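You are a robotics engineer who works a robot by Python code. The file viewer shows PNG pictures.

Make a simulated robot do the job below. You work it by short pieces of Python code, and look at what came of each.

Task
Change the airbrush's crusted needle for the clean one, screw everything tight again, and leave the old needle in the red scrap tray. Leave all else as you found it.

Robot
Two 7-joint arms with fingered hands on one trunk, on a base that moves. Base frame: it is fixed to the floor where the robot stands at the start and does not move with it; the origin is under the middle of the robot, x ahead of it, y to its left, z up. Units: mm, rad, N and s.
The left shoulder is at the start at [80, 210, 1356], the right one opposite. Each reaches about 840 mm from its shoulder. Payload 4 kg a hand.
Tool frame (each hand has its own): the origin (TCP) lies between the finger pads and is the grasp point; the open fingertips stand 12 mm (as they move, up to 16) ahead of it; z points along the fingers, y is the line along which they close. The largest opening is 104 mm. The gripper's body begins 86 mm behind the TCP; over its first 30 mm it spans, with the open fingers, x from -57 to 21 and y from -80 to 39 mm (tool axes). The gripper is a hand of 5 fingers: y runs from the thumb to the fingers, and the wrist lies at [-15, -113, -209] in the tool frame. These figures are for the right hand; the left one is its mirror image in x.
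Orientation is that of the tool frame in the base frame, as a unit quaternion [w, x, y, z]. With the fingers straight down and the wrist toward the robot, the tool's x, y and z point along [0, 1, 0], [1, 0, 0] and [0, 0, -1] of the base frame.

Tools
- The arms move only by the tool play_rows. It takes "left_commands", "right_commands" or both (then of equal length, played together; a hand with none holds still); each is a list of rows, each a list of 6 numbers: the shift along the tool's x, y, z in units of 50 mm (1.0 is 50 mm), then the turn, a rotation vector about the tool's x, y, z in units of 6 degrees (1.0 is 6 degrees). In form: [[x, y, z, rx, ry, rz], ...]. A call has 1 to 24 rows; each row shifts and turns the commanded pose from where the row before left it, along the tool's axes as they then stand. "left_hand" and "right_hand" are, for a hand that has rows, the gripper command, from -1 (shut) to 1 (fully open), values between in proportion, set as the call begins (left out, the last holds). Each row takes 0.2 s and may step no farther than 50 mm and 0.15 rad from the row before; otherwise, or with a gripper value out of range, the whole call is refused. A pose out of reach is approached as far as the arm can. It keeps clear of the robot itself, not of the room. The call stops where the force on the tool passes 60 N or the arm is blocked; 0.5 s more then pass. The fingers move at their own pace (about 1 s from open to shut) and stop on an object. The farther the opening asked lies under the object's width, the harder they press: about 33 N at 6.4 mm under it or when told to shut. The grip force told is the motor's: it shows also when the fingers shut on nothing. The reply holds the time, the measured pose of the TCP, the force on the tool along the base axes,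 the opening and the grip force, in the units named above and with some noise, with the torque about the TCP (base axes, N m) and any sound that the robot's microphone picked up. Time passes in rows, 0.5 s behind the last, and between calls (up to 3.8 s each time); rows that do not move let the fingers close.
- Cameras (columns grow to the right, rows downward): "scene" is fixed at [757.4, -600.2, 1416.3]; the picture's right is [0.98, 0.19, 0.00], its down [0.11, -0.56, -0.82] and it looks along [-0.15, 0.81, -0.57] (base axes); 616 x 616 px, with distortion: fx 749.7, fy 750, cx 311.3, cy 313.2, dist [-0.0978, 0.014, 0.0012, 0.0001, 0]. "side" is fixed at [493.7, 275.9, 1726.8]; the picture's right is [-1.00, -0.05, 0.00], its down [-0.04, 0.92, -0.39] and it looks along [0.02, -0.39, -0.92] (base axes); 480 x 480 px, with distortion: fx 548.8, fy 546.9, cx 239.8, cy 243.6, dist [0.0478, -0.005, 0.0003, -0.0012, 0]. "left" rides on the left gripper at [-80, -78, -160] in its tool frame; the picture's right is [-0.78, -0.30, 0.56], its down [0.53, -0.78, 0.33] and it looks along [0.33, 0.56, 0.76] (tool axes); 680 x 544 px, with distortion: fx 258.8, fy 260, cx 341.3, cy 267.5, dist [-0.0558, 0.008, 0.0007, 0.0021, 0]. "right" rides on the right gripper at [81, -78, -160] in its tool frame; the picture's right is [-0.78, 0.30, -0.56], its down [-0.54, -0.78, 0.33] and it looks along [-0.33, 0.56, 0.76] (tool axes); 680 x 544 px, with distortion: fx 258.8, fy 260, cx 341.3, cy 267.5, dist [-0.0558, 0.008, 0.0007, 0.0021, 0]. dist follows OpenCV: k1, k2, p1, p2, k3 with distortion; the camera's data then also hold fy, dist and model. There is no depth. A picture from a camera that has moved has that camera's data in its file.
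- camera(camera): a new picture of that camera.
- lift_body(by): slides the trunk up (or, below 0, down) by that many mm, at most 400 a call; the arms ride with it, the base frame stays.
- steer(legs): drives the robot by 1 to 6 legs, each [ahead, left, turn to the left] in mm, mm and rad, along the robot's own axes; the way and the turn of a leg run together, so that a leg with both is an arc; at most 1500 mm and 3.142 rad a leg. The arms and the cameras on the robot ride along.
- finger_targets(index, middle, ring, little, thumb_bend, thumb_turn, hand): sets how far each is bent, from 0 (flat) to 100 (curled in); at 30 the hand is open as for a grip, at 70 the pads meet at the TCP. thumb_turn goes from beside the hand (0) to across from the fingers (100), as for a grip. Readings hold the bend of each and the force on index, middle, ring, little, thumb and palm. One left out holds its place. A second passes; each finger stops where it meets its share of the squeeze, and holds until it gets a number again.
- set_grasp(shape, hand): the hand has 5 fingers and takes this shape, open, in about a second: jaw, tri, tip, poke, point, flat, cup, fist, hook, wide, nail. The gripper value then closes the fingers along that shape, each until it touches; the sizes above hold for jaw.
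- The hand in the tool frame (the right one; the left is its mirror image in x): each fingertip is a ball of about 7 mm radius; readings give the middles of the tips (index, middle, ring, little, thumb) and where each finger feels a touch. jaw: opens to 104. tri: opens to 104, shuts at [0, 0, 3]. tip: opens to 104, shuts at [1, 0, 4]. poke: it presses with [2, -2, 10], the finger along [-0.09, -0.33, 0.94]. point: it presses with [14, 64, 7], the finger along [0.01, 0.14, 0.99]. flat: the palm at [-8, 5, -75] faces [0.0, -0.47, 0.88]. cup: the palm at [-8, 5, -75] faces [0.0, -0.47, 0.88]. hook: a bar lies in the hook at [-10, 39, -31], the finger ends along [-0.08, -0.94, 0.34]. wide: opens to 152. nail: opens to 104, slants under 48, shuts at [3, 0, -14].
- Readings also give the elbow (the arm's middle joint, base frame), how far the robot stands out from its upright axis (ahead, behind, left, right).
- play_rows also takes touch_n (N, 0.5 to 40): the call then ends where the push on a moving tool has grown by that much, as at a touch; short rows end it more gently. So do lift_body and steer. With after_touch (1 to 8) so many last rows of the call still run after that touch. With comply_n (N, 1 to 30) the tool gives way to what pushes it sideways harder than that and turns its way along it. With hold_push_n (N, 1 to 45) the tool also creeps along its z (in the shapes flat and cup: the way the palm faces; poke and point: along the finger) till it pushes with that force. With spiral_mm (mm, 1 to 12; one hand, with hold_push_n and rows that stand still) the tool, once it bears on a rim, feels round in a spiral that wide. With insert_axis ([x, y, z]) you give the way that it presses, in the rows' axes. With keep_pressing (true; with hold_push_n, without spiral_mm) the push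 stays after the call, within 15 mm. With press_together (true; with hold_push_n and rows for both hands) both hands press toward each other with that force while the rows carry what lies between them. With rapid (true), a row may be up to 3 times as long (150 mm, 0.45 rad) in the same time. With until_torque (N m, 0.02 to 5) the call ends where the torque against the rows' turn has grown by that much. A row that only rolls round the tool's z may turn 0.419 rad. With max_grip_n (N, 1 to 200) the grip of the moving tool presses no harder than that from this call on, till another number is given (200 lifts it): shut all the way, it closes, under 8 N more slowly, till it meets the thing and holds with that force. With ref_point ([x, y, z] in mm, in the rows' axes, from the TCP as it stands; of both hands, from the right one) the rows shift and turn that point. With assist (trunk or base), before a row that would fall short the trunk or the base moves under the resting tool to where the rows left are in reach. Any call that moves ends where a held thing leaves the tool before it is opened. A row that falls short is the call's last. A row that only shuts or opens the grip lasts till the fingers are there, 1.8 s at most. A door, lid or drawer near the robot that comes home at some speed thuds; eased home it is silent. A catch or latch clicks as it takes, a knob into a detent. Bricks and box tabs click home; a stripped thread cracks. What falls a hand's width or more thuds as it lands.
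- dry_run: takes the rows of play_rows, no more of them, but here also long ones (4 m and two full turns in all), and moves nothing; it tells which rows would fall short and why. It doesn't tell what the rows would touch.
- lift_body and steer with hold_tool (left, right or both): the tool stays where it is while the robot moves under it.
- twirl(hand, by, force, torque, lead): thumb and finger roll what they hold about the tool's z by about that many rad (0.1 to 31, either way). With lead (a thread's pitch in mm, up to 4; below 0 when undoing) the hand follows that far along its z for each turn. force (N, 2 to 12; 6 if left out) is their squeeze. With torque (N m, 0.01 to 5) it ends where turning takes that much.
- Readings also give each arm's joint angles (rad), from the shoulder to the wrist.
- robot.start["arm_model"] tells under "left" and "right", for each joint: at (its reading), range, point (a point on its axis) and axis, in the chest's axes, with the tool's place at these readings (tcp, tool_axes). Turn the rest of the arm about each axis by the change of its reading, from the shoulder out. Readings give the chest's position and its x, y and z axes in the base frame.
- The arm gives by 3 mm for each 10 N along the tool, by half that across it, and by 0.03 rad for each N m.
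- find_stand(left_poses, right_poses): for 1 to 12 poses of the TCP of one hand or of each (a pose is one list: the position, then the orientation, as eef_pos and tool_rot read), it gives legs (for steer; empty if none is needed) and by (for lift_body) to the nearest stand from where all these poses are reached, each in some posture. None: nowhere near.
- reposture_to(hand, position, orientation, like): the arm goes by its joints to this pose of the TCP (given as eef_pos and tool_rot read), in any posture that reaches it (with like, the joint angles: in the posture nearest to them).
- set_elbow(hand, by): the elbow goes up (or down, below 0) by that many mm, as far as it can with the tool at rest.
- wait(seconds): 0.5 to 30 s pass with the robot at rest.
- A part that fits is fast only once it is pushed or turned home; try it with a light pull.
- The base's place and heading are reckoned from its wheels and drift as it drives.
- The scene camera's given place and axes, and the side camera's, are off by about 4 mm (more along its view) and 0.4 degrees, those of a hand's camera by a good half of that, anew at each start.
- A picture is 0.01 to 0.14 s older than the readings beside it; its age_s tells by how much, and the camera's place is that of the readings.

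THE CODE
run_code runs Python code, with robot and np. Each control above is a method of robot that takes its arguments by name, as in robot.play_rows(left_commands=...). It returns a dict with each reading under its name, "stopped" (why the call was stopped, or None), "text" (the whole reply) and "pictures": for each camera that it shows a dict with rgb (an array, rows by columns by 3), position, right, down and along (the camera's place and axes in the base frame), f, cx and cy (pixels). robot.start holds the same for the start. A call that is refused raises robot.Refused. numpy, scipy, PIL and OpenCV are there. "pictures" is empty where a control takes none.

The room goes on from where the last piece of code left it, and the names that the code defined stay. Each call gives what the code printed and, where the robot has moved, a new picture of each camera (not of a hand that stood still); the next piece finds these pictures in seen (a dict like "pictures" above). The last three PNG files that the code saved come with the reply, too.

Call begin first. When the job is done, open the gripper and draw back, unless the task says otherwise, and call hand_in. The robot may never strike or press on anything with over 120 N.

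Request:
begin()

```text
The code runs in /workdir/runs/start0.
time: 0.0
left_eef_pos: [578.9, 190.8, 1045.4]
left_tool_rot: [-0.001, 0.707, 0.707, -0.001]
left_contact_force: [-0.2, 0.3, 0.4]
left_torque: [-0.03, -0.02, 0.01]
left_opening: 103.5
left_grasp_force: 0.0
left_shape: jaw
left_bend: [30.0, 30.0, 30.0, 30.0, 30.0, 97.0]
left_finger forces: [0.0, 0.1, 0.0, 0.1, 0.1, 0.1]
left_fingertips: [[-6.0, 58.4, 3.1], [10.9, 58.8, 3.8], [26.9, 60.3, -0.1], [42.3, 57.2, -19.2], [-0.7, -59.6, 2.6]]
left_joint angles: [0.021, 0.532, -0.045, 1.574, 0.009, -1.459, 0.026]
left_elbow: [213.1, 211.7, 1088.7]
right_eef_pos: [434.4, -149.5, 1134.4]
right_tool_rot: [0.0, 0.707, 0.707, 0.0]
right_contact_force: [0.1, -0.5, -0.1]
right_torque: [0.0, -0.02, -0.01]
right_opening: 103.6
right_grasp_force: 0.0
right_shape: jaw
right_bend: [30.0, 30.0, 30.0, 30.0, 30.0, 97.0]
right_finger forces: [0.0, 0.0, 0.0, 0.1, 0.1, 0.0]
right_fingertips: [[5.4, 57.9, 3.8], [-11.7, 58.8, 4.2], [-28.4, 58.7, 0.2], [-43.2, 57.1, -19.1], [-0.2, -59.1, 1.6]]
right_joint angles: [0.037, 0.452, -0.257, 2.178, -0.031, -1.984, 0.209]
right_elbow: [193.6, -221.2, 1074.6]
trunk travel left (down, up): [-731.0, 109.0]
robot x, y, heading: [0.2, -0.9, 0.002]
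stands out: [655.0, 270.0, 276.0, 277.0]
chest position: [2.8, 0.7, 1355.1]
chest axes: [[1.0, 0.0, -0.0025], [0.0, 1.0, -0.0001], [0.0025, 0.0001, 1.0]]
at 0 s; pictures: scene, right, left, side
```

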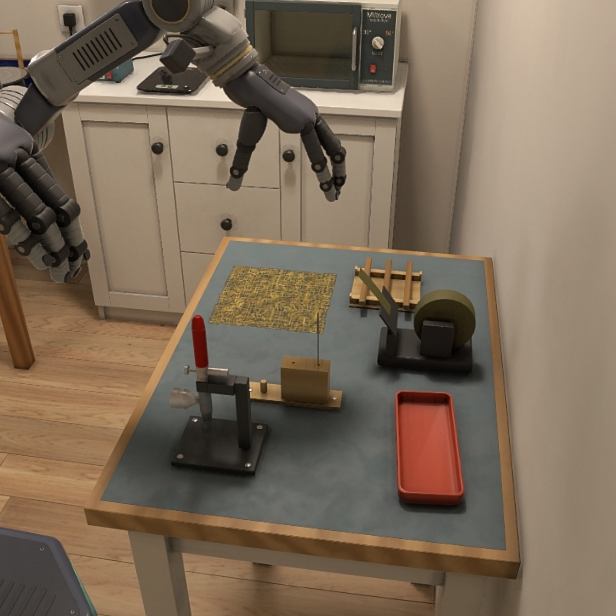

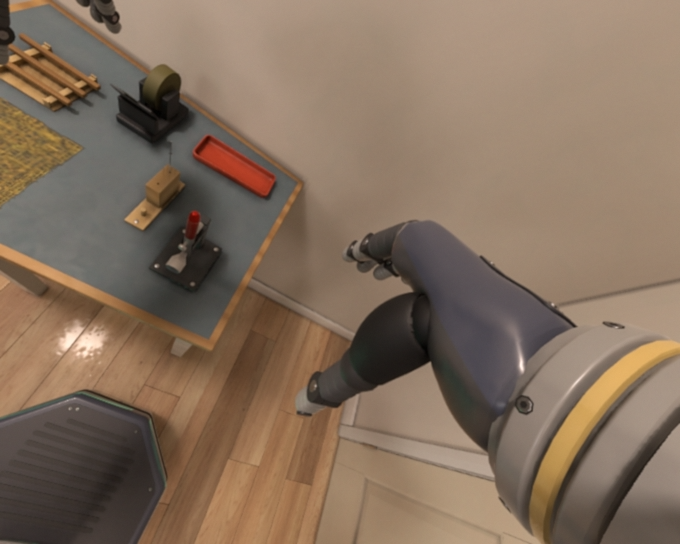

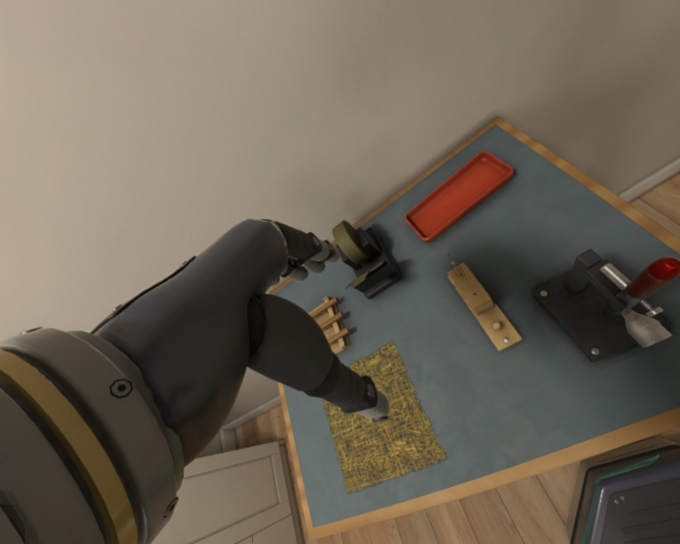

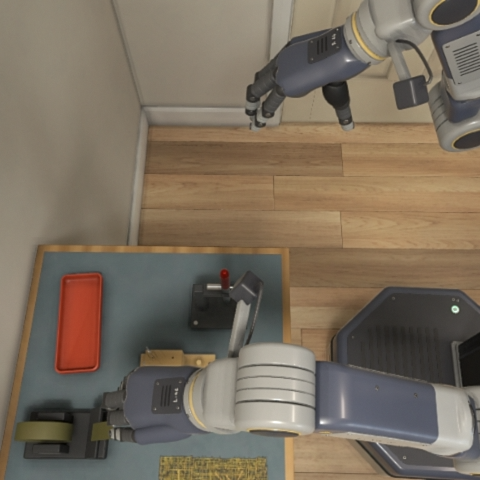

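```python
from PIL import Image
import cv2, json
print(robot.start.keys())
for k,v in robot.start['pictures'].items():
    print(k,{a:(b if a!='rgb' else b.shape) for a,b in v.items()})
print(robot.start['arm_model'])
def crop(p,x0,y0,x1,y1,s,name):
    im=Image.fromarray(p['rgb']).crop((x0,y0,x1,y1)).resize((int((x1-x0)*s),int((y1-y0)*s)),Image.BICUBIC); im.save(name)
P=robot.start['pictures']
crop(P['scene'],150,290,370,490,5,'a.png')
crop(P['left'],420,220,680,400,4,'b.png')
crop(P['side'],120,250,280,380,6,'c.png')
```

```text
dict_keys(['stopped', 'text', 'time', 'left_eef_pos', 'left_tool_rot', 'left_contact_force', 'left_torque', 'left_opening', 'left_grasp_force', 'left_shape', 'left_bend', 'left_finger forces', 'left_fingertips', 'left_joint angles', 'left_elbow', 'right_eef_pos', 'right_tool_rot', 'right_contact_force', 'right_torque', 'right_opening', 'right_grasp_force', 'right_shape', 'right_bend', 'right_finger forces', 'right_fingertips', 'right_joint angles', 'right_elbow', 'trunk travel left (down, up)', 'robot x, y, heading', 'stands out', 'chest position', 'chest axes', 'pictures', 'arm_model'])
scene {'position': array([ 757.4, -600.2, 1416.3]), 'right': array([0.9826, 0.1857, 0.    ]), 'down': array([ 0.1059, -0.5605, -0.8214]), 'along': array([-0.1526,  0.8071, -0.5704]), 'f': 749.7, 'cx': 311.3, 'cy': 313.2, 'fy': 750.0, 'dist': array([-0.0978,  0.014 ,  0.0012,  0.0001,  0.    ]), 'model': 'radial', 'age_s': 0.125, 'rgb': (616, 616, 3)}
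right {'position': array([ 354.9,  -68.8, 1295.7]), 'right': array([ 0.2958, -0.776 ,  0.5572]), 'down': array([-0.7769, -0.5348, -0.3323]), 'along': array([ 0.5559, -0.3345, -0.761 ]), 'f': 258.8, 'cx': 341.3, 'cy': 267.5, 'fy': 260.0, 'dist': array([-0.0558,  0.008 ,  0.0007,  0.0021,  0.    ]), 'model': 'radial', 'age_s': 0.116, 'rgb': (544, 680, 3)}
left {'position': array([ 502. ,  109.4, 1206.1]), 'right': array([-0.2955, -0.7766, -0.5563]), 'down': array([-0.7771,  0.5341, -0.3328]), 'along': array([ 0.5556,  0.334 , -0.7614]), 'f': 258.8, 'cx': 341.3, 'cy': 267.5, 'fy': 260.0, 'dist': array([-0.0558,  0.008 ,  0.0007,  0.0021,  0.    ]), 'model': 'radial', 'age_s': 0.139, 'rgb': (544, 680, 3)}
side {'position': array([ 493.7,  275.9, 1726.8]), 'right': array([-0.9989, -0.0478,  0.    ]), 'down': array([-0.0439,  0.918 , -0.3942]), 'along': array([ 0.0188, -0.3938, -0.919 ]), 'f': 548.8, 'cx': 239.8, 'cy': 243.6, 'fy': 546.9, 'dist': array([ 0.0478, -0.005 ,  0.0003, -0.0012,  0.    ]), 'model': 'radial', 'age_s': 0.11, 'rgb': (480, 480, 3)}
{'left': {'at': [0.02182, 0.53233, -0.04468, 1.57359, 0.00803, -1.4584, 0.02601], 'range': [[-1.8675, 1.8675], [-1.15192, 2.16421], [-2.56563, 2.56563], [0.03491, 2.56563], [-2.86234, 2.86234], [-2.00713, 2.00713], [-3.00197, 3.00197]], 'point': [[76.5, 209.9, 70.3], [76.7, 209.9, 0.3], [122.5, 210.9, -77.1], [212.3, 213.8, -268.0], [284.5, 211.0, -201.7], [459.7, 205.7, -97.4], [502.1, 205.8, -153.1]], 'axis': [[-0.0025, -0.0001, 1.0], [0.0218, -0.9998, 0.0], [-0.5095, -0.0111, 0.8604], [-0.0167, -0.9996, -0.0228], [-0.8589, 0.026, -0.5115], [-0.0208, -0.9997, -0.0159], [-0.6048, -0.0001, 0.7964]], 'slides': [False, False, False, False, False, False, False], 'tcp': [574.0, 190.8, -306.2], 'tool_axes': [[0.0, 1.0, 0.0001], [1.0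, 0.0, 0.0037], [0.0037, 0.0001, -1.0]]}, 'right': {'at': [0.03613, 0.45239, -0.25674, 2.17835, -0.03089, -1.98461, 0.21014], 'range': [[-1.8675, 1.8675], [-1.15192, 2.16421], [-2.56563, 2.56563], [0.03491, 2.56563], [-2.86234, 2.86234], [-2.00713, 2.00713], [-3.00197, 3.00197]], 'point': [[76.5, -210.1, 70.3], [76.7, -210.1, 0.3], [116.2, -211.5, -80.6], [190.8, -219.2, -277.7], [218.7, -203.1, -185.1], [314.5, -164.1, -9.3], [356.9, -164.1, -65.1]], 'axis': [[0.0025, 0.0001, -1.0], [-0.0361, -0.9993, -0.0002], [0.439, -0.0157, -0.8984], [0.193, -0.9749, 0.1114], [0.4698, 0.1915, 0.8617], [0.1664, -0.9779, 0.1266], [0.6048, -0.0002, -0.7964]], 'slides': [False, False, False, False, False, False, False], 'tcp': [428.8, -149.1, -218.1], 'tool_axes': [[-0.0002, 1.0, -0.0004], [1.0, 0.0002, 0.0038], [0.0038, -0.0004, -1.0]]}}
at 0 s; pictures: a.png, b.png, c.png
```

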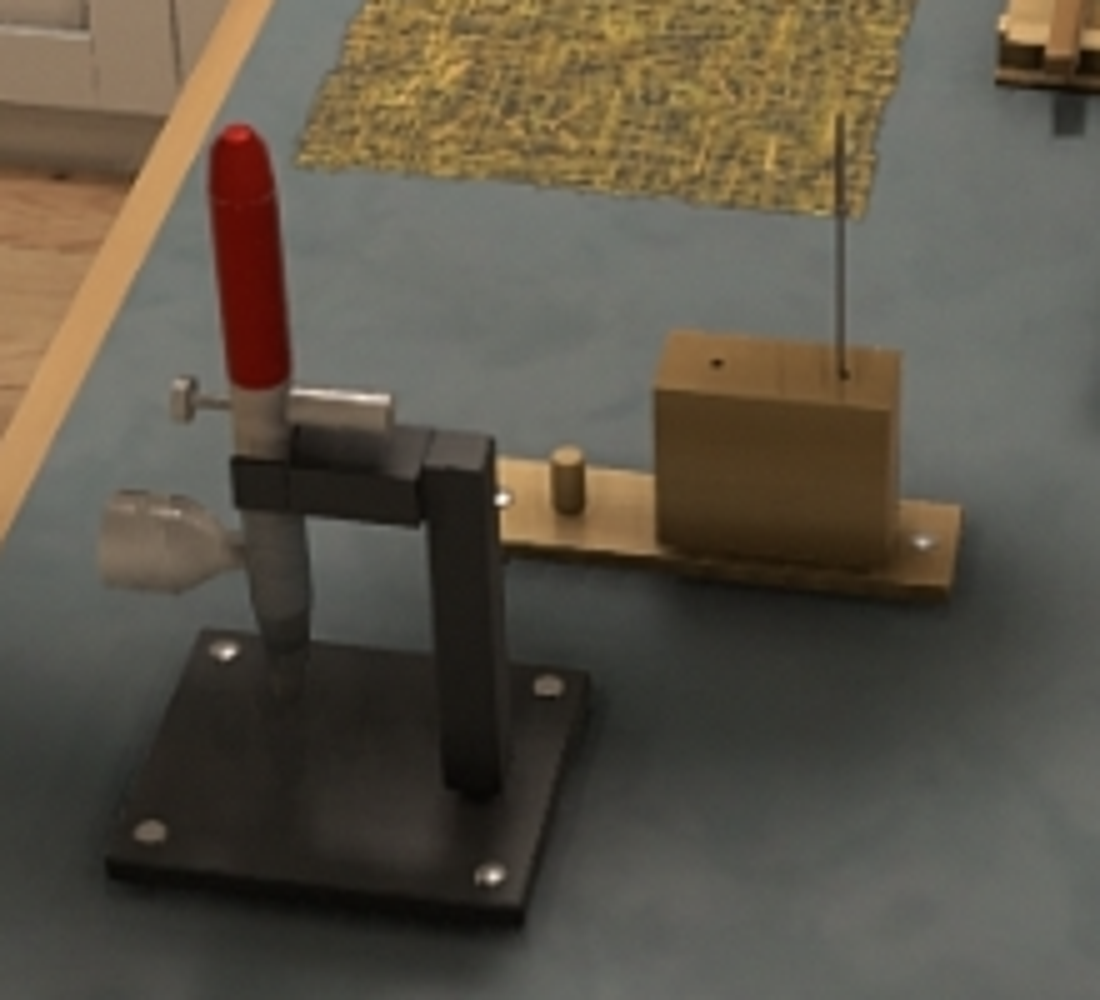

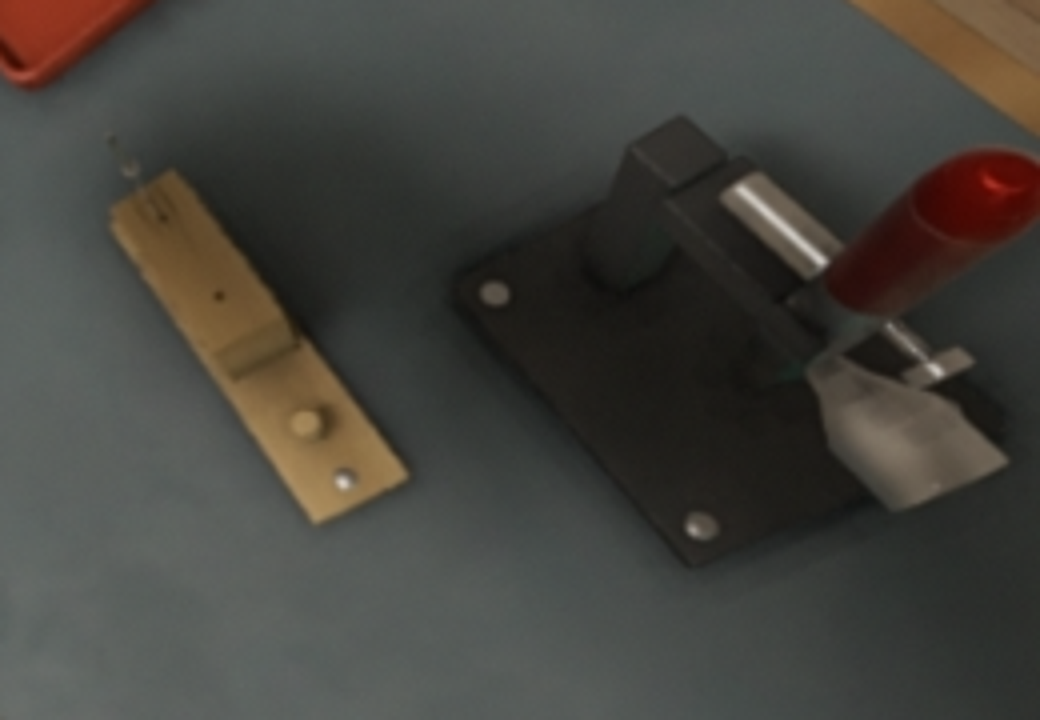

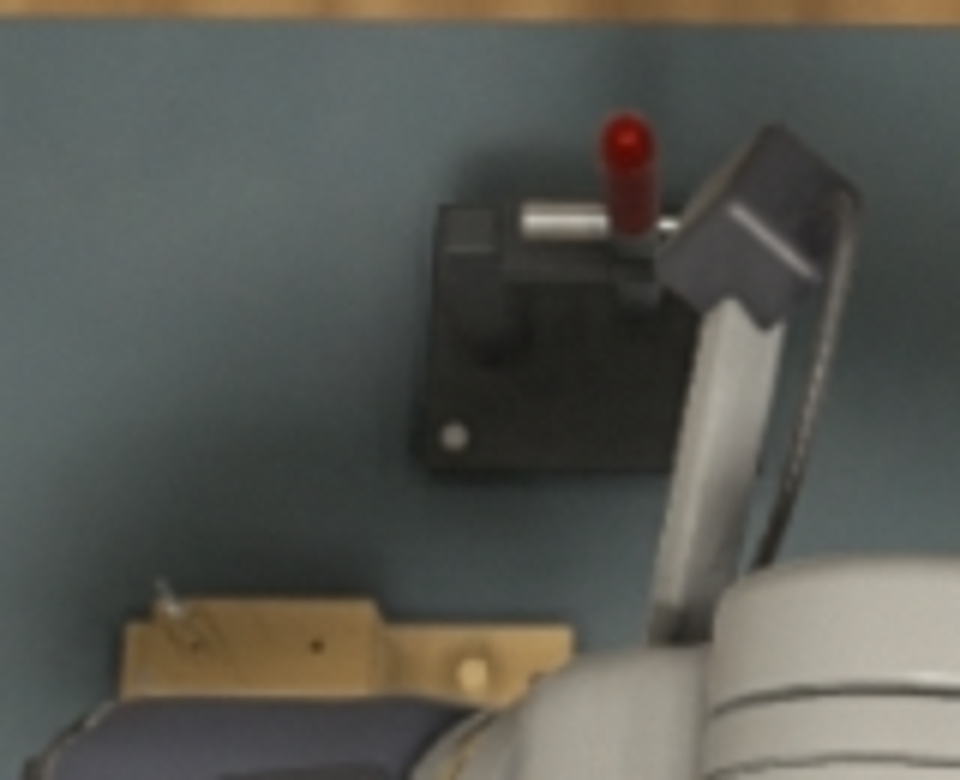

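```python
from scipy.spatial.transform import Rotation as Rot
def K(p): return np.array([[p['f'],0,p['cx']],[0,p.get('fy',p['f']),p['cy']],[0,0,1.]])
def camR(p):
    R=np.array([p['right'],p['down'],p['along']],float)
    u,s,vt=np.linalg.svd(R); return u@vt
def ray(p,uv):
    xy=cv2.undistortPointsIter(np.array([[uv]],float),K(p),np.array(p['dist'],float),None,None,(3,100,1e-9))[0,0]
    d=camR(p).T@np.array([xy[0],xy[1],1.]); return np.array(p['position'],float),d/np.linalg.norm(d)
def proj(p,X):
    X=np.atleast_2d(np.array(X,float)); Xc=(X-p['position'])@camR(p).T
    return cv2.projectPoints(Xc,np.zeros(3),np.zeros(3),K(p),np.array(p['dist'],float))[0][:,0].squeeze()
def tri(obs):
    A=np.zeros((3,3));b=np.zeros(3);rs=[ray(p,uv) for p,uv in obs]
    for o,d in rs:
        M=np.eye(3)-np.outer(d,d);A+=M;b+=M@o
    X=np.linalg.solve(A,b)
    return X.round(1),[round(float(np.linalg.norm(np.cross(X-o,d))),1) for o,d in rs]
def onz(p,uv,z):
    o,d=ray(p,uv); return (o+d*(z-o[2])/d[2]).round(1)
def sc(x,y): return (P['scene'],(150+x/5-.5,290+y/5-.5))
def lf(x,y): return (P['left'],(420+x/4-.5,220+y/4-.5))
def sd(x,y): return (P['side'],(120+x/6-.5,250+y/6-.5))
print('handle top',tri([sc(237,130),lf(1005,180),sd(627,138)]))
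print('handle bottom',tri([sc(260,375),lf(858,285),sd(632,218)]))
print('peg top',tri([sc(568,455),lf(305,424),sd(472,672)]))
print('free hole',tri([sc(717,363),lf(219,296),sd(317,646)]))
print('needle hole',tri([sc(844,374),lf(163,216),sd(196,645)]))
print('needle top',tri([sc(840,115),lf(110,135),sd(160,582)]))
print('screw',tri([sc(548,685),lf(494,293),sd(454,436)]))
print('screw2',tri([sc(225,651),lf(702,526)]))
print('screw3',tri([sc(502,497),lf(345,480)]))
print('post top',tri([sc(460,450),lf(678,150),sd(470,228)]))
print('tray corners',tri([(P['scene'],(398,392)),(P['left'],(425,241)),(P['side'],(98,371))]),tri([(P['scene'],(464,503)),(P['left'],(485,151)),(P['side'],(62,274))]))
```

```text
handle top (array([527.1,  -1.2, 975.2]), [2.7, 1.1, 3.4])
handle bottom (array([527.4,  -1.4, 910.9]), [3.7, 0.6, 3.1])
peg top (array([567.9, 101.2, 811.8]), [4.6, 2.9, 3.4])
free hole (array([607. , 102.1, 846.7]), [5.3, 3.0, 2.8])
needle hole (array([638.9, 102.9, 847.8]), [5.9, 3.2, 2.9])
needle top (array([637.1, 103.2, 924.2]), [5.6, 3.5, 2.3])
screw (array([579.7,  30.7, 800. ]), [4.5, 2.1, 3.0])
screw2 (array([497.3,  28.3, 797.9]), [1.9, 1.9])
screw3 (array([548. , 101.9, 793.6]), [2.9, 2.9])
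post top (array([571.1,  -1.2, 896.8]), [3.5, 0.8, 2.7])
tray corners (array([735.4, 120.5, 804.8]), [4.6, 4.3, 1.1]) (array([822.5, -45.5, 804.1]), [5.6, 3.2, 2.5])
at 0 s; pictures: none, as the robot has not moved
```

```python
import time
last=dict(robot.start)
def upd(r):
    global last
    if 'left_eef_pos' in r: last=r
    return r
def q2R(q): return Rot.from_quat([q[1],q[2],q[3],q[0]]).as_matrix()
def R2q(R):
    q=Rot.from_matrix(R).as_quat(); return [q[3],q[0],q[1],q[2]]
def pose(h,r=None):
    r=r or last; return np.array(r[h+'_eef_pos'],float),q2R(r[h+'_tool_rot'])
R0=np.array([[0,1,0],[1,0,0],[0,0,-1.]]).T
def Rz(deg): return Rot.from_euler('z',deg,degrees=True).as_matrix()
def mkrows(p0,Ra,p1,Rb,step=30,rstep=0.1,n=None):
    rv=Rot.from_matrix(Ra.T@Rb).as_rotvec()
    n=n or max(1,int(np.ceil(max(np.linalg.norm(p1-p0)/step,np.linalg.norm(rv)/rstep))))
    rows=[];R=Ra.copy();dR=Rot.from_rotvec(rv/n).as_matrix()
    for i in range(n):
        rows.append(list(map(float,np.r_[R.T@(p1-p0)/n/50,np.degrees(rv/n)/6])));R=R@dR
    return rows
def show(h,r=None):
    r=r or last;p,R=pose(h,r)
    print(h,'t',r['time'],'pos',p,'rot',np.degrees(Rot.from_matrix(R@R0.T).as_rotvec()).round(2),'F',r[h+'_contact_force'],'open',r[h+'_opening'],'grip',r[h+'_grasp_force'],'stopped',r['stopped'])
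def move(h,p1,Rb=None,step=30,rstep=0.1,quiet=False,**kw):
    p0,Ra=pose(h); Rb=Ra if Rb is None else Rb
    rows=mkrows(p0,Ra,np.array(p1,float),Rb,step,rstep)
    for i in range(0,len(rows),24):
        r=upd(robot.play_rows(**{h+'_commands':rows[i:i+24]},**kw))
        if r['stopped']: break
    if not quiet or r['stopped']: show(h)
    return r
r=upd(robot.set_grasp(shape='tip',hand='right'))
r=upd(robot.set_grasp(shape='tip',hand='left'))
print(r['text'])
for i in range(4):
    r=upd(robot.wait(seconds=0.5)); print(r['left_eef_pos'],r['left_tool_rot'],r['right_eef_pos'],r['chest position'],r['robot x, y, heading'])
r=robot.camera(camera='left'); print(r.keys(), r['text'])
```

```text
time: 1.8
left_eef_pos: [578.9, 190.7, 1045.7]
left_tool_rot: [-0.001, 0.707, 0.707, -0.001]
left_contact_force: [-0.3, 0.5, 0.6]
left_torque: [-0.02, 0.0, 0.0]
left_opening: 103.2
left_grasp_force: 0.2
left_shape: tip
left_bend: [31.0, 90.0, 92.0, 92.0, 30.0, 97.0]
left_finger forces: [0.1, 0.0, 0.0, 0.0, 0.1, 0.0]
left_fingertips: [[-0.9, 57.6, 3.2], [9.4, -4.3, -41.7], [24.7, -8.4, -50.3], [36.7, -8.2, -56.1], [-0.7, -59.6, 2.6]]
left_joint angles: [0.021, 0.534, -0.045, 1.573, 0.007, -1.461, 0.026]
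left_elbow: [215.8, 210.8, 1086.7]
right_eef_pos: [434.6, -149.6, 1134.9]
right_tool_rot: [0.0, 0.707, 0.707, 0.0]
right_contact_force: [0.3, 0.3, 0.4]
right_torque: [0.03, 0.0, -0.01]
right_opening: 104.0
right_grasp_force: 0.1
right_shape: tip
right_bend: [30.0, 93.0, 95.0, 96.0, 30.0, 97.0]
right_finger forces: [0.1, 0.0, 0.0, 0.1, 0.0, 0.0]
right_fingertips: [[0.8, 57.4, 2.0], [-9.4, -4.3, -46.7], [-24.7, -7.3, -55.1], [-35.5, -9.8, -62.0], [-0.3, -60.1, 2.9]]
right_joint angles: [0.037, 0.456, -0.257, 2.176, -0.03, -1.988, 0.209]
right_elbow: [192.9, -217.3, 1077.4]
trunk travel left (down, up): [-731.0, 109.0]
robot x, y, heading: [0.2, -0.9, 0.002]
stands out: [646.0, 270.0, 276.0, 277.0]
chest position: [2.8, 0.7, 1355.1]
chest axes: [[1.0, 0.0, -0.0024], [0.0, 1.0, -0.0001], [0.0024, 0.0001, 1.0]]
[579.0, 190.7, 1045.7] [-0.001, 0.707, 0.707, -0.001] [434.6, -149.6, 1134.9] [2.8, 0.7, 1355.1] [0.2, -0.9, 0.002]
[579.0, 190.7, 1045.7] [-0.001, 0.707, 0.707, -0.001] [434.6, -149.6, 1134.9] [2.8, 0.7, 1355.1] [0.2, -0.9, 0.002]
[579.0, 190.7, 1045.7] [-0.001, 0.707, 0.707, -0.001] [434.6, -149.6, 1134.9] [2.8, 0.7, 1355.1] [0.2, -0.9, 0.002]
[579.0, 190.7, 1045.7] [-0.001, 0.707, 0.707, -0.001] [434.6, -149.6, 1134.9] [2.8, 0.7, 1355.1] [0.2, -0.9, 0.002]
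dict_keys(['stopped', 'text', 'taken', 'pictures']) taken
at 4 s; pictures: scene, side
```

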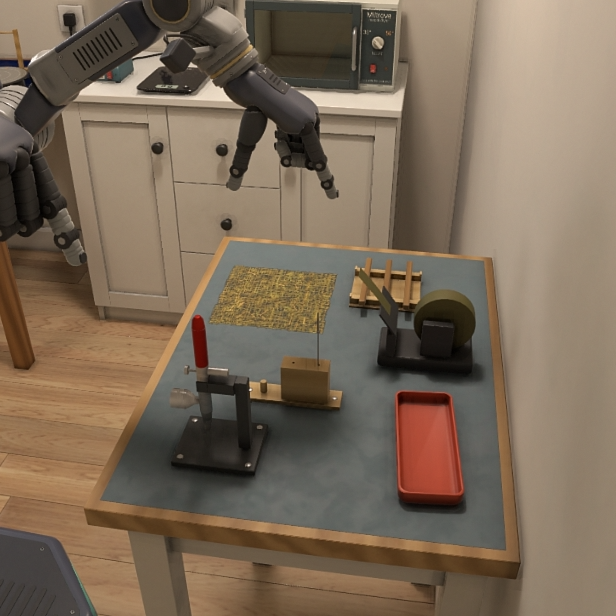

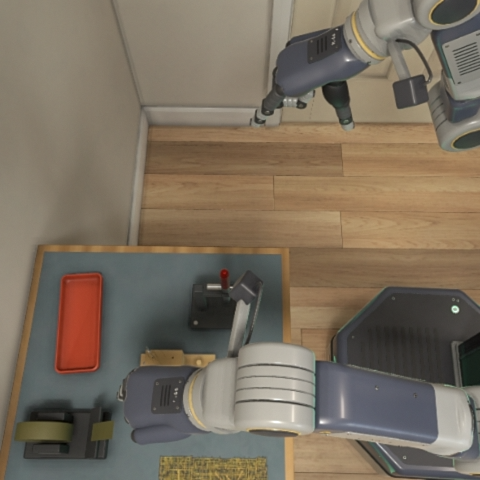

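```python
shots={}
def shot(cam,name=None,n=3):
    ps=[robot.camera(camera=cam)['pictures'][cam] for i in range(n)]
    p=dict(ps[-1]); p['rgbf']=np.mean([q['rgb'].astype(float) for q in ps],0); p['rgb']=p['rgbf'].round().astype(np.uint8)
    p['dif']=float(np.abs(ps[0]['rgb'].astype(float)-ps[-1]['rgb']).mean()); p['cam']=cam
    p['poseL']=pose('left'); p['poseR']=pose('right'); p['read']={k:v for k,v in last.items() if k not in('pictures','text')}
    if name: shots[name]=p
    return p
def settle(t=0.5): return upd(robot.wait(seconds=t))
p=shot('left','L0'); print(p['dif'],p['position'])
shot('right','R0');shot('scene','S0',5);shot('side','D0',5)
for nm,pos,yaw in [('L1',(540,170,1010),0),('L2',(600,110,1030),-35),('L3',(560,200,960),-55)]:
    if nm=='L3': move('left',(560,200,1030),Rz(yaw)@R0)
    move('left',pos,Rz(yaw)@R0); settle(); shot('left',nm)
    Image.fromarray(shots[nm]['rgb']).resize((1360,1088),Image.BICUBIC).save(nm+'.png')
    print(last['left_joint angles'],last['chest position'])
```

```text
11.251286764705883 [ 502.3  109.3 1206.4]
left t 4.7 pos [ 538.8  169.9 1010.4] rot [0. 0. 0.] F [-0.3, 0.1, -0.9] open 103.9 grip 0.0 stopped None
[-0.017, 0.358, -0.068, 1.684, -0.03, -1.396, 0.084] [3.6, 0.5, 1355.8]
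left t 8.0 pos [ 600.   109.2 1031.8] rot [  0.    -0.16 -34.97] F [0.0, 0.0, -0.1] open 103.9 grip 0.0 stopped None
[0.012, 0.651, -0.106, 1.333, 0.372, -1.4, -0.473] [3.4, -0.1, 1354.9]
left t 9.9 pos [ 561.5  201.9 1028.8] rot [ -0.08  -0.42 -55.09] F [0.8, 0.5, 0.5] open 103.9 grip 0.1 stopped None
left t 11.0 pos [557.7 200.5 960.9] rot [  0.25   0.25 -55.09] F [-0.6, -0.4, -0.1] open 103.9 grip 0.0 stopped None
[0.253, 0.56, -0.07, 1.215, 0.616, -1.489, -1.11] [3.3, 0.3, 1354.9]
at 11 s; pictures: scene, left, side, L1.png, L2.png, L3.png
```

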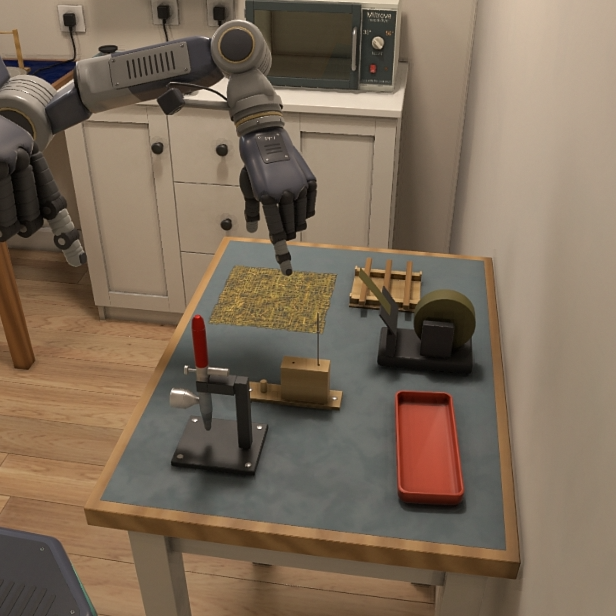

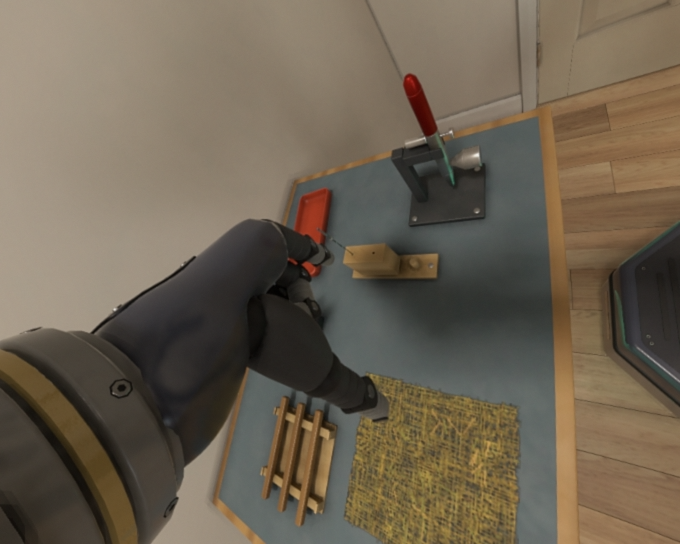

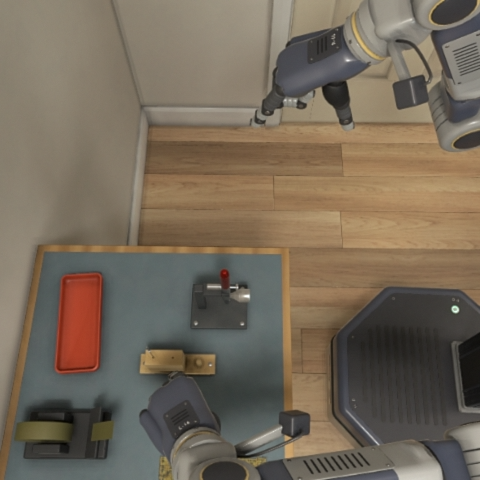

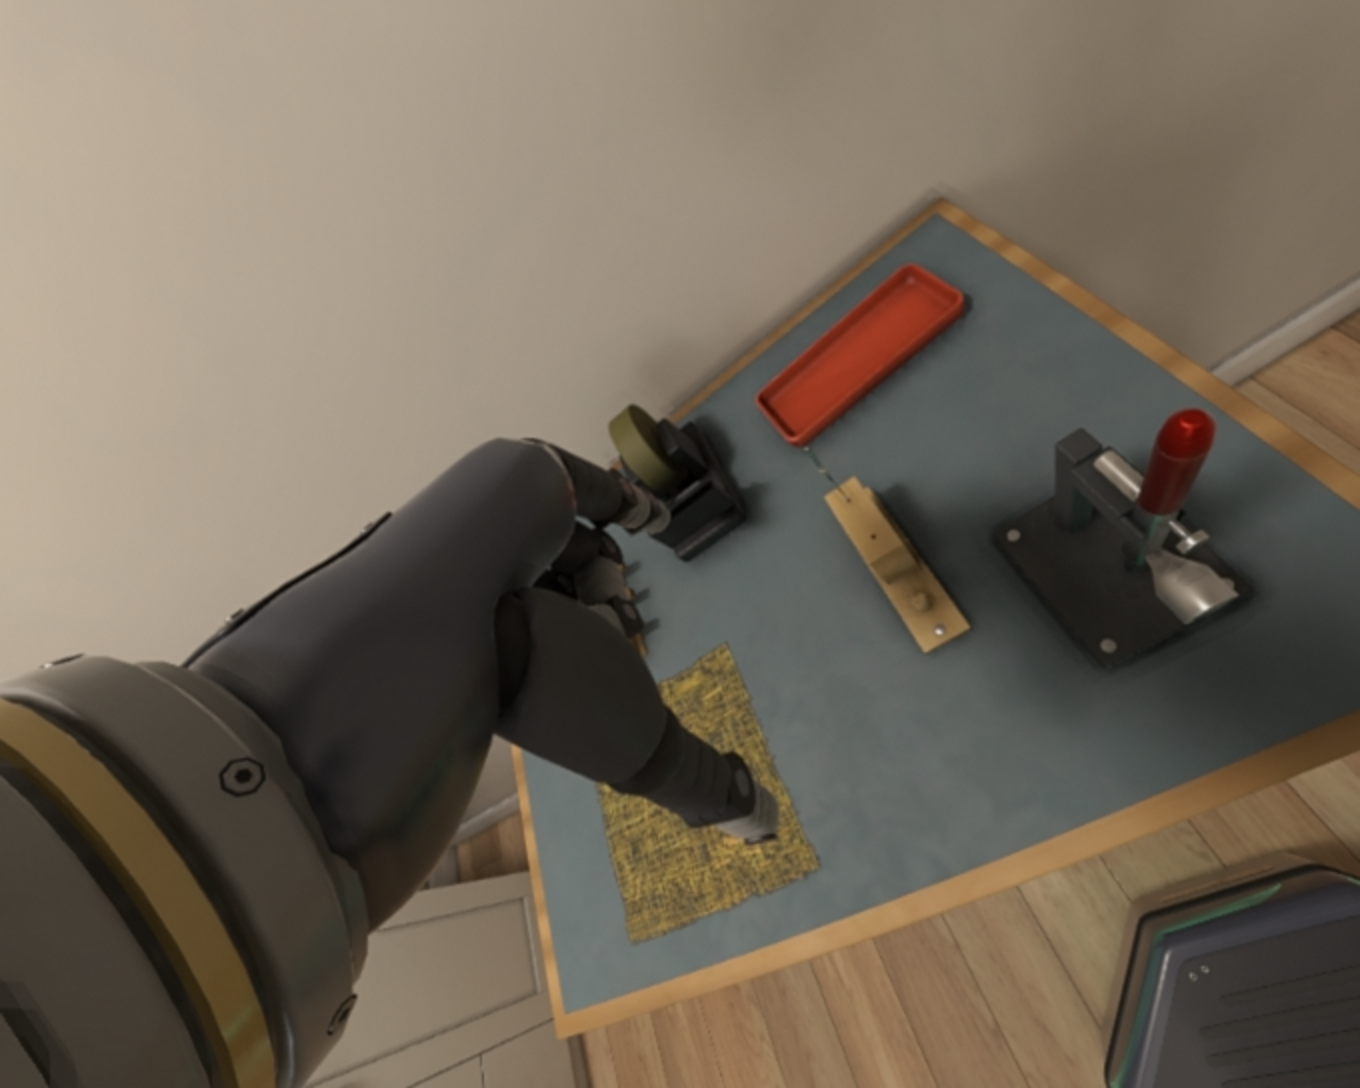

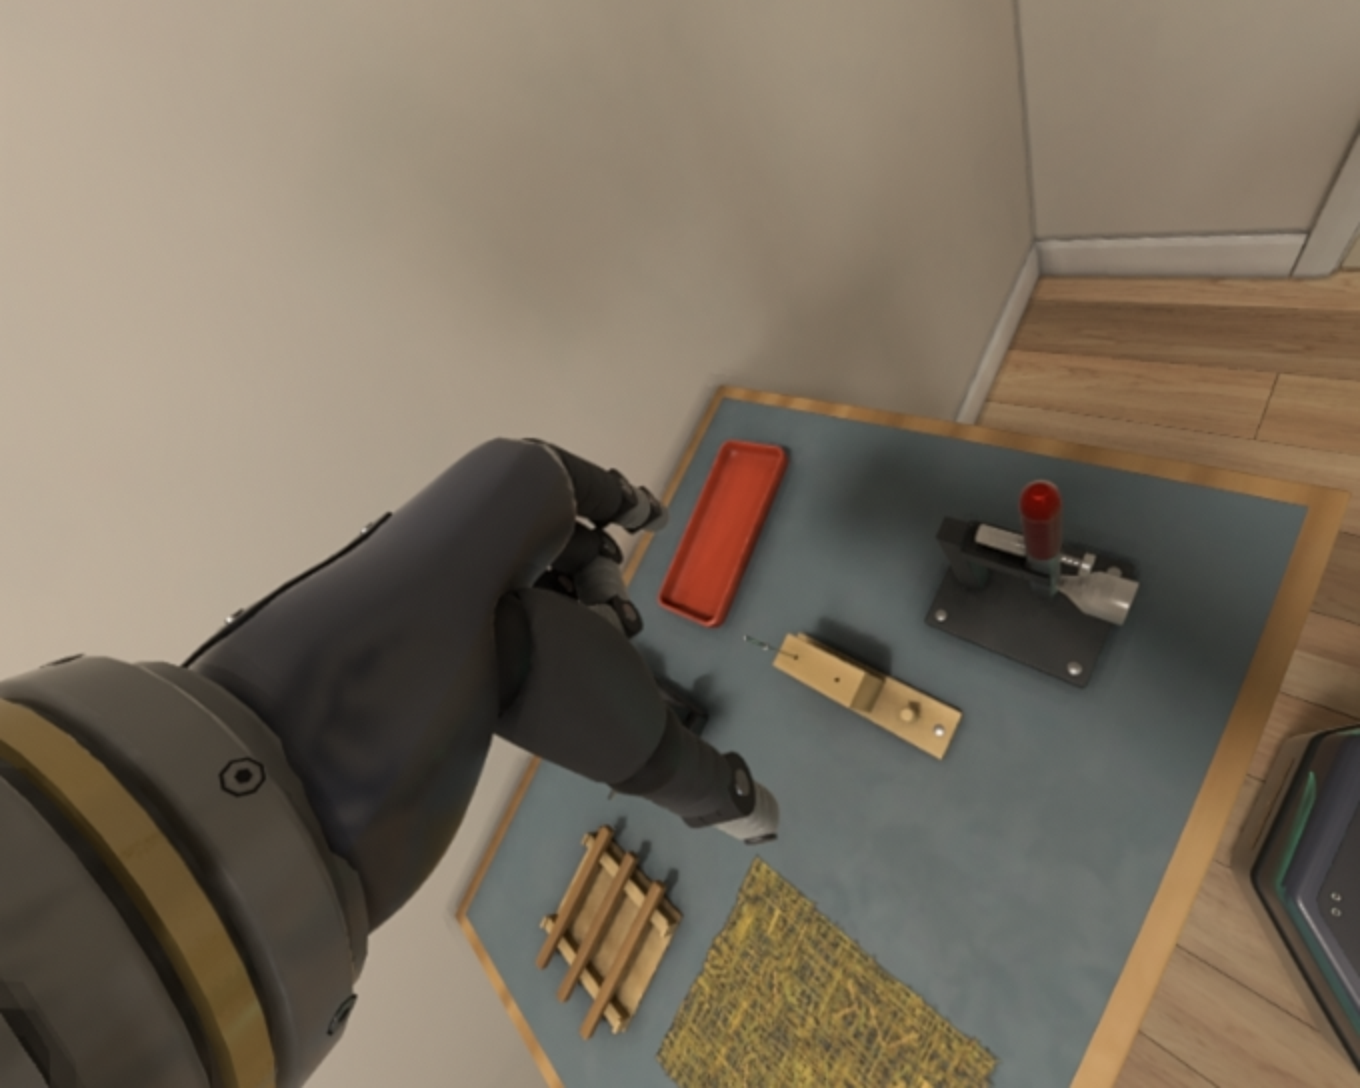

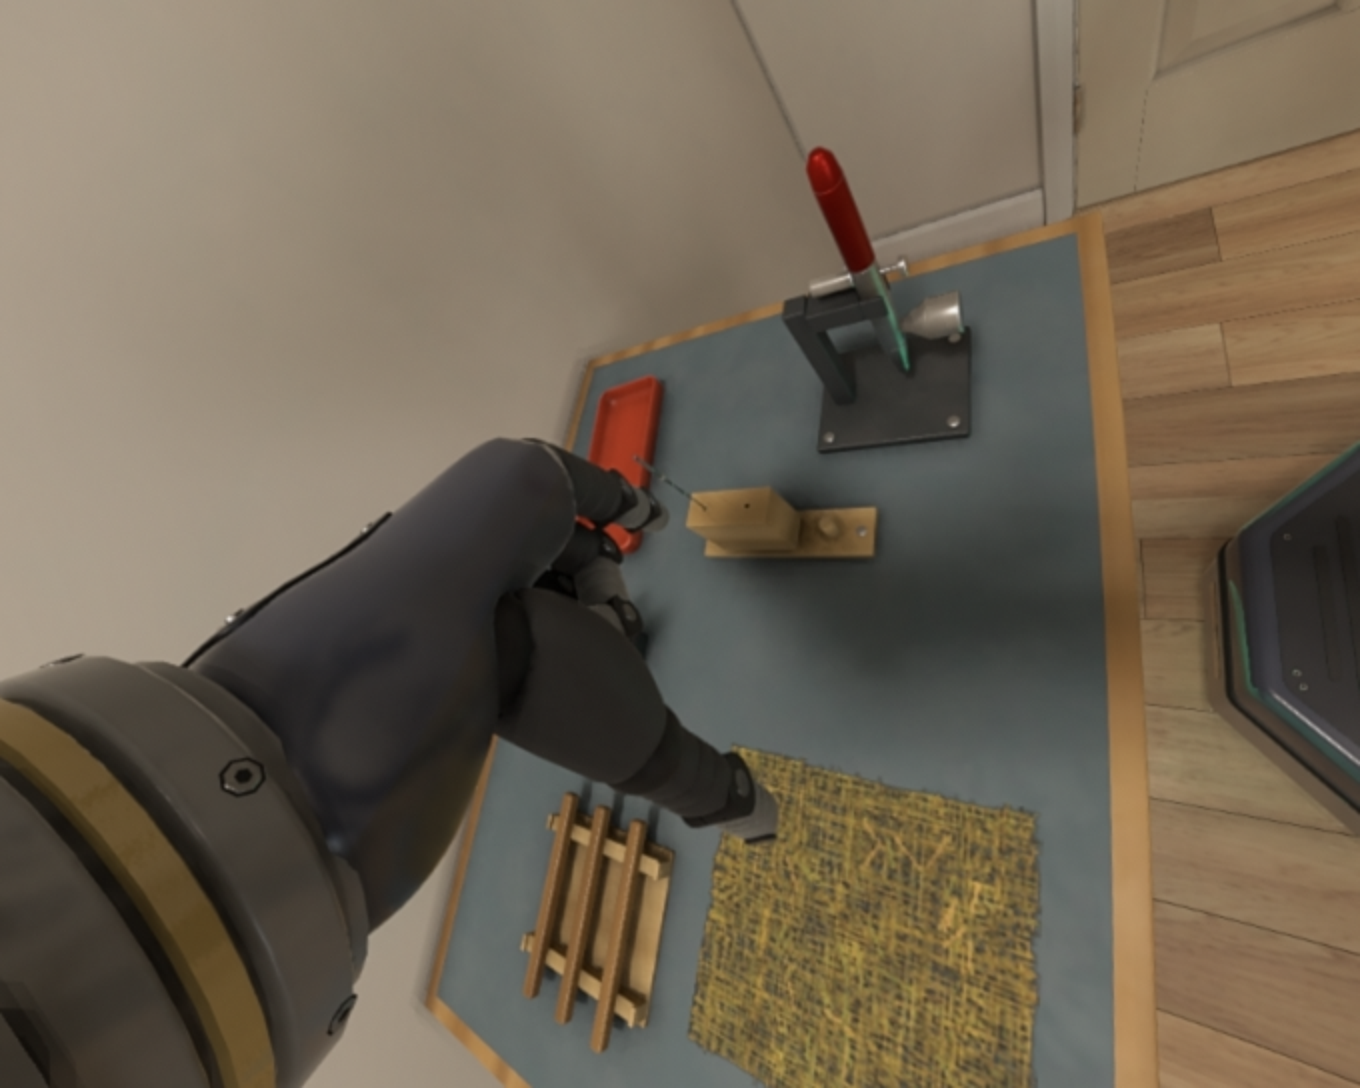

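```python
def Rax(ax,deg): return Rot.from_rotvec(np.radians(deg)*np.array(ax,float)/np.linalg.norm(ax)).as_matrix()
move('left',(560,230,1000),Rax([1,0,0],-30)@Rz(-20)@R0); settle(); shot('left','L4')
move('left',(600,260,1000),Rax([0,1,0],-20)@Rz(-10)@R0); settle(); shot('left','L5')
move('left',(560,260,1040),R0); settle(); shot('left','L6')
for nm,pos,R in [('R1',(540,-150,1020),R0),('R2',(600,-110,1030),Rz(35)@R0),('R3',(560,-170,950),Rz(55)@R0),('R4',(560,-170,950),Rax([1,0,0],30)@Rz(20)@R0),('R5',(600,-150,1000),Rax([0,1,0],-20)@Rz(10)@R0)]:
    move('right',pos,R); settle(); shot('right',nm)
    print(last['right_joint angles'],last['chest position'])
def mosaic(names,fn,cols=2):
    ims=[shots[n]['rgb'] for n in names]
    while len(ims)%cols: ims.append(ims[0]*0)
    Image.fromarray(np.vstack([np.hstack(ims[i:i+cols]) for i in range(0,len(ims),cols)])).save(fn)
mosaic(['R1','R2','R3','R4'],'a.png');mosaic(['R5','L4','L5','L6'],'b.png')
```

```text
left t 13.7 pos [559.4 228.8 999.5] rot [-29.66  -4.94 -19.69] F [0.5, -0.1, -0.5] open 103.9 grip 0.1 stopped None
left t 15.9 pos [ 602.4  260.6 1000.5] rot [  1.71 -20.13  -9.46] F [0.3, 0.8, -0.3] open 103.9 grip 0.0 stopped None
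left t 17.7 pos [ 558.1  258.2 1040.3] rot [0.16 0.16 0.16] F [1.0, -0.5, -0.2] open 103.9 grip 0.0 stopped None
right t 20.2 pos [ 541.2 -151.2 1018.7] rot [0. 0. 0.] F [0.4, -0.9, 0.4] open 104.0 grip 0.0 stopped None
[0.063, 0.386, -0.241, 1.691, -0.024, -1.429, 0.185] [3.2, 0.2, 1354.9]
right t 22.7 pos [ 599.4 -109.2 1029.9] rot [-0.08  0.25 34.72] F [0.0, 1.0, 0.3] open 104.0 grip 0.0 stopped None
[0.103, 0.66, -0.25, 1.326, 0.435, -1.379, -0.424] [3.7, 0.2, 1354.9]
right t 24.6 pos [ 559.7 -169.7  950. ] rot [-0.08 -0.08 54.72] F [0.9, 0.4, 0.2] open 104.0 grip 0.0 stopped None
[0.286, 0.541, -0.234, 1.22, 0.668, -1.395, -1.019] [3.6, -0.2, 1354.9]
right t 27.9 pos [ 559.7 -168.6  949.2] rot [29.65 -5.27 19.85] F [-0.6, 0.2, 0.3] open 104.0 grip 0.0 stopped None
[0.297, 0.386, -0.017, 1.239, 0.873, -1.213, -0.604] [3.4, -0.2, 1354.9]
right t 30.3 pos [ 600.2 -150.9  999.7] rot [ -1.71 -19.97   9.94] F [-0.1, -0.7, -0.3] open 104.0 grip 0.0 stopped None
[0.049, 0.274, -0.145, 1.573, 0.07, -0.85, -0.105] [3.3, 0.2, 1354.9]
at 31 s; pictures: scene, right, left, side, a.png, b.png
```

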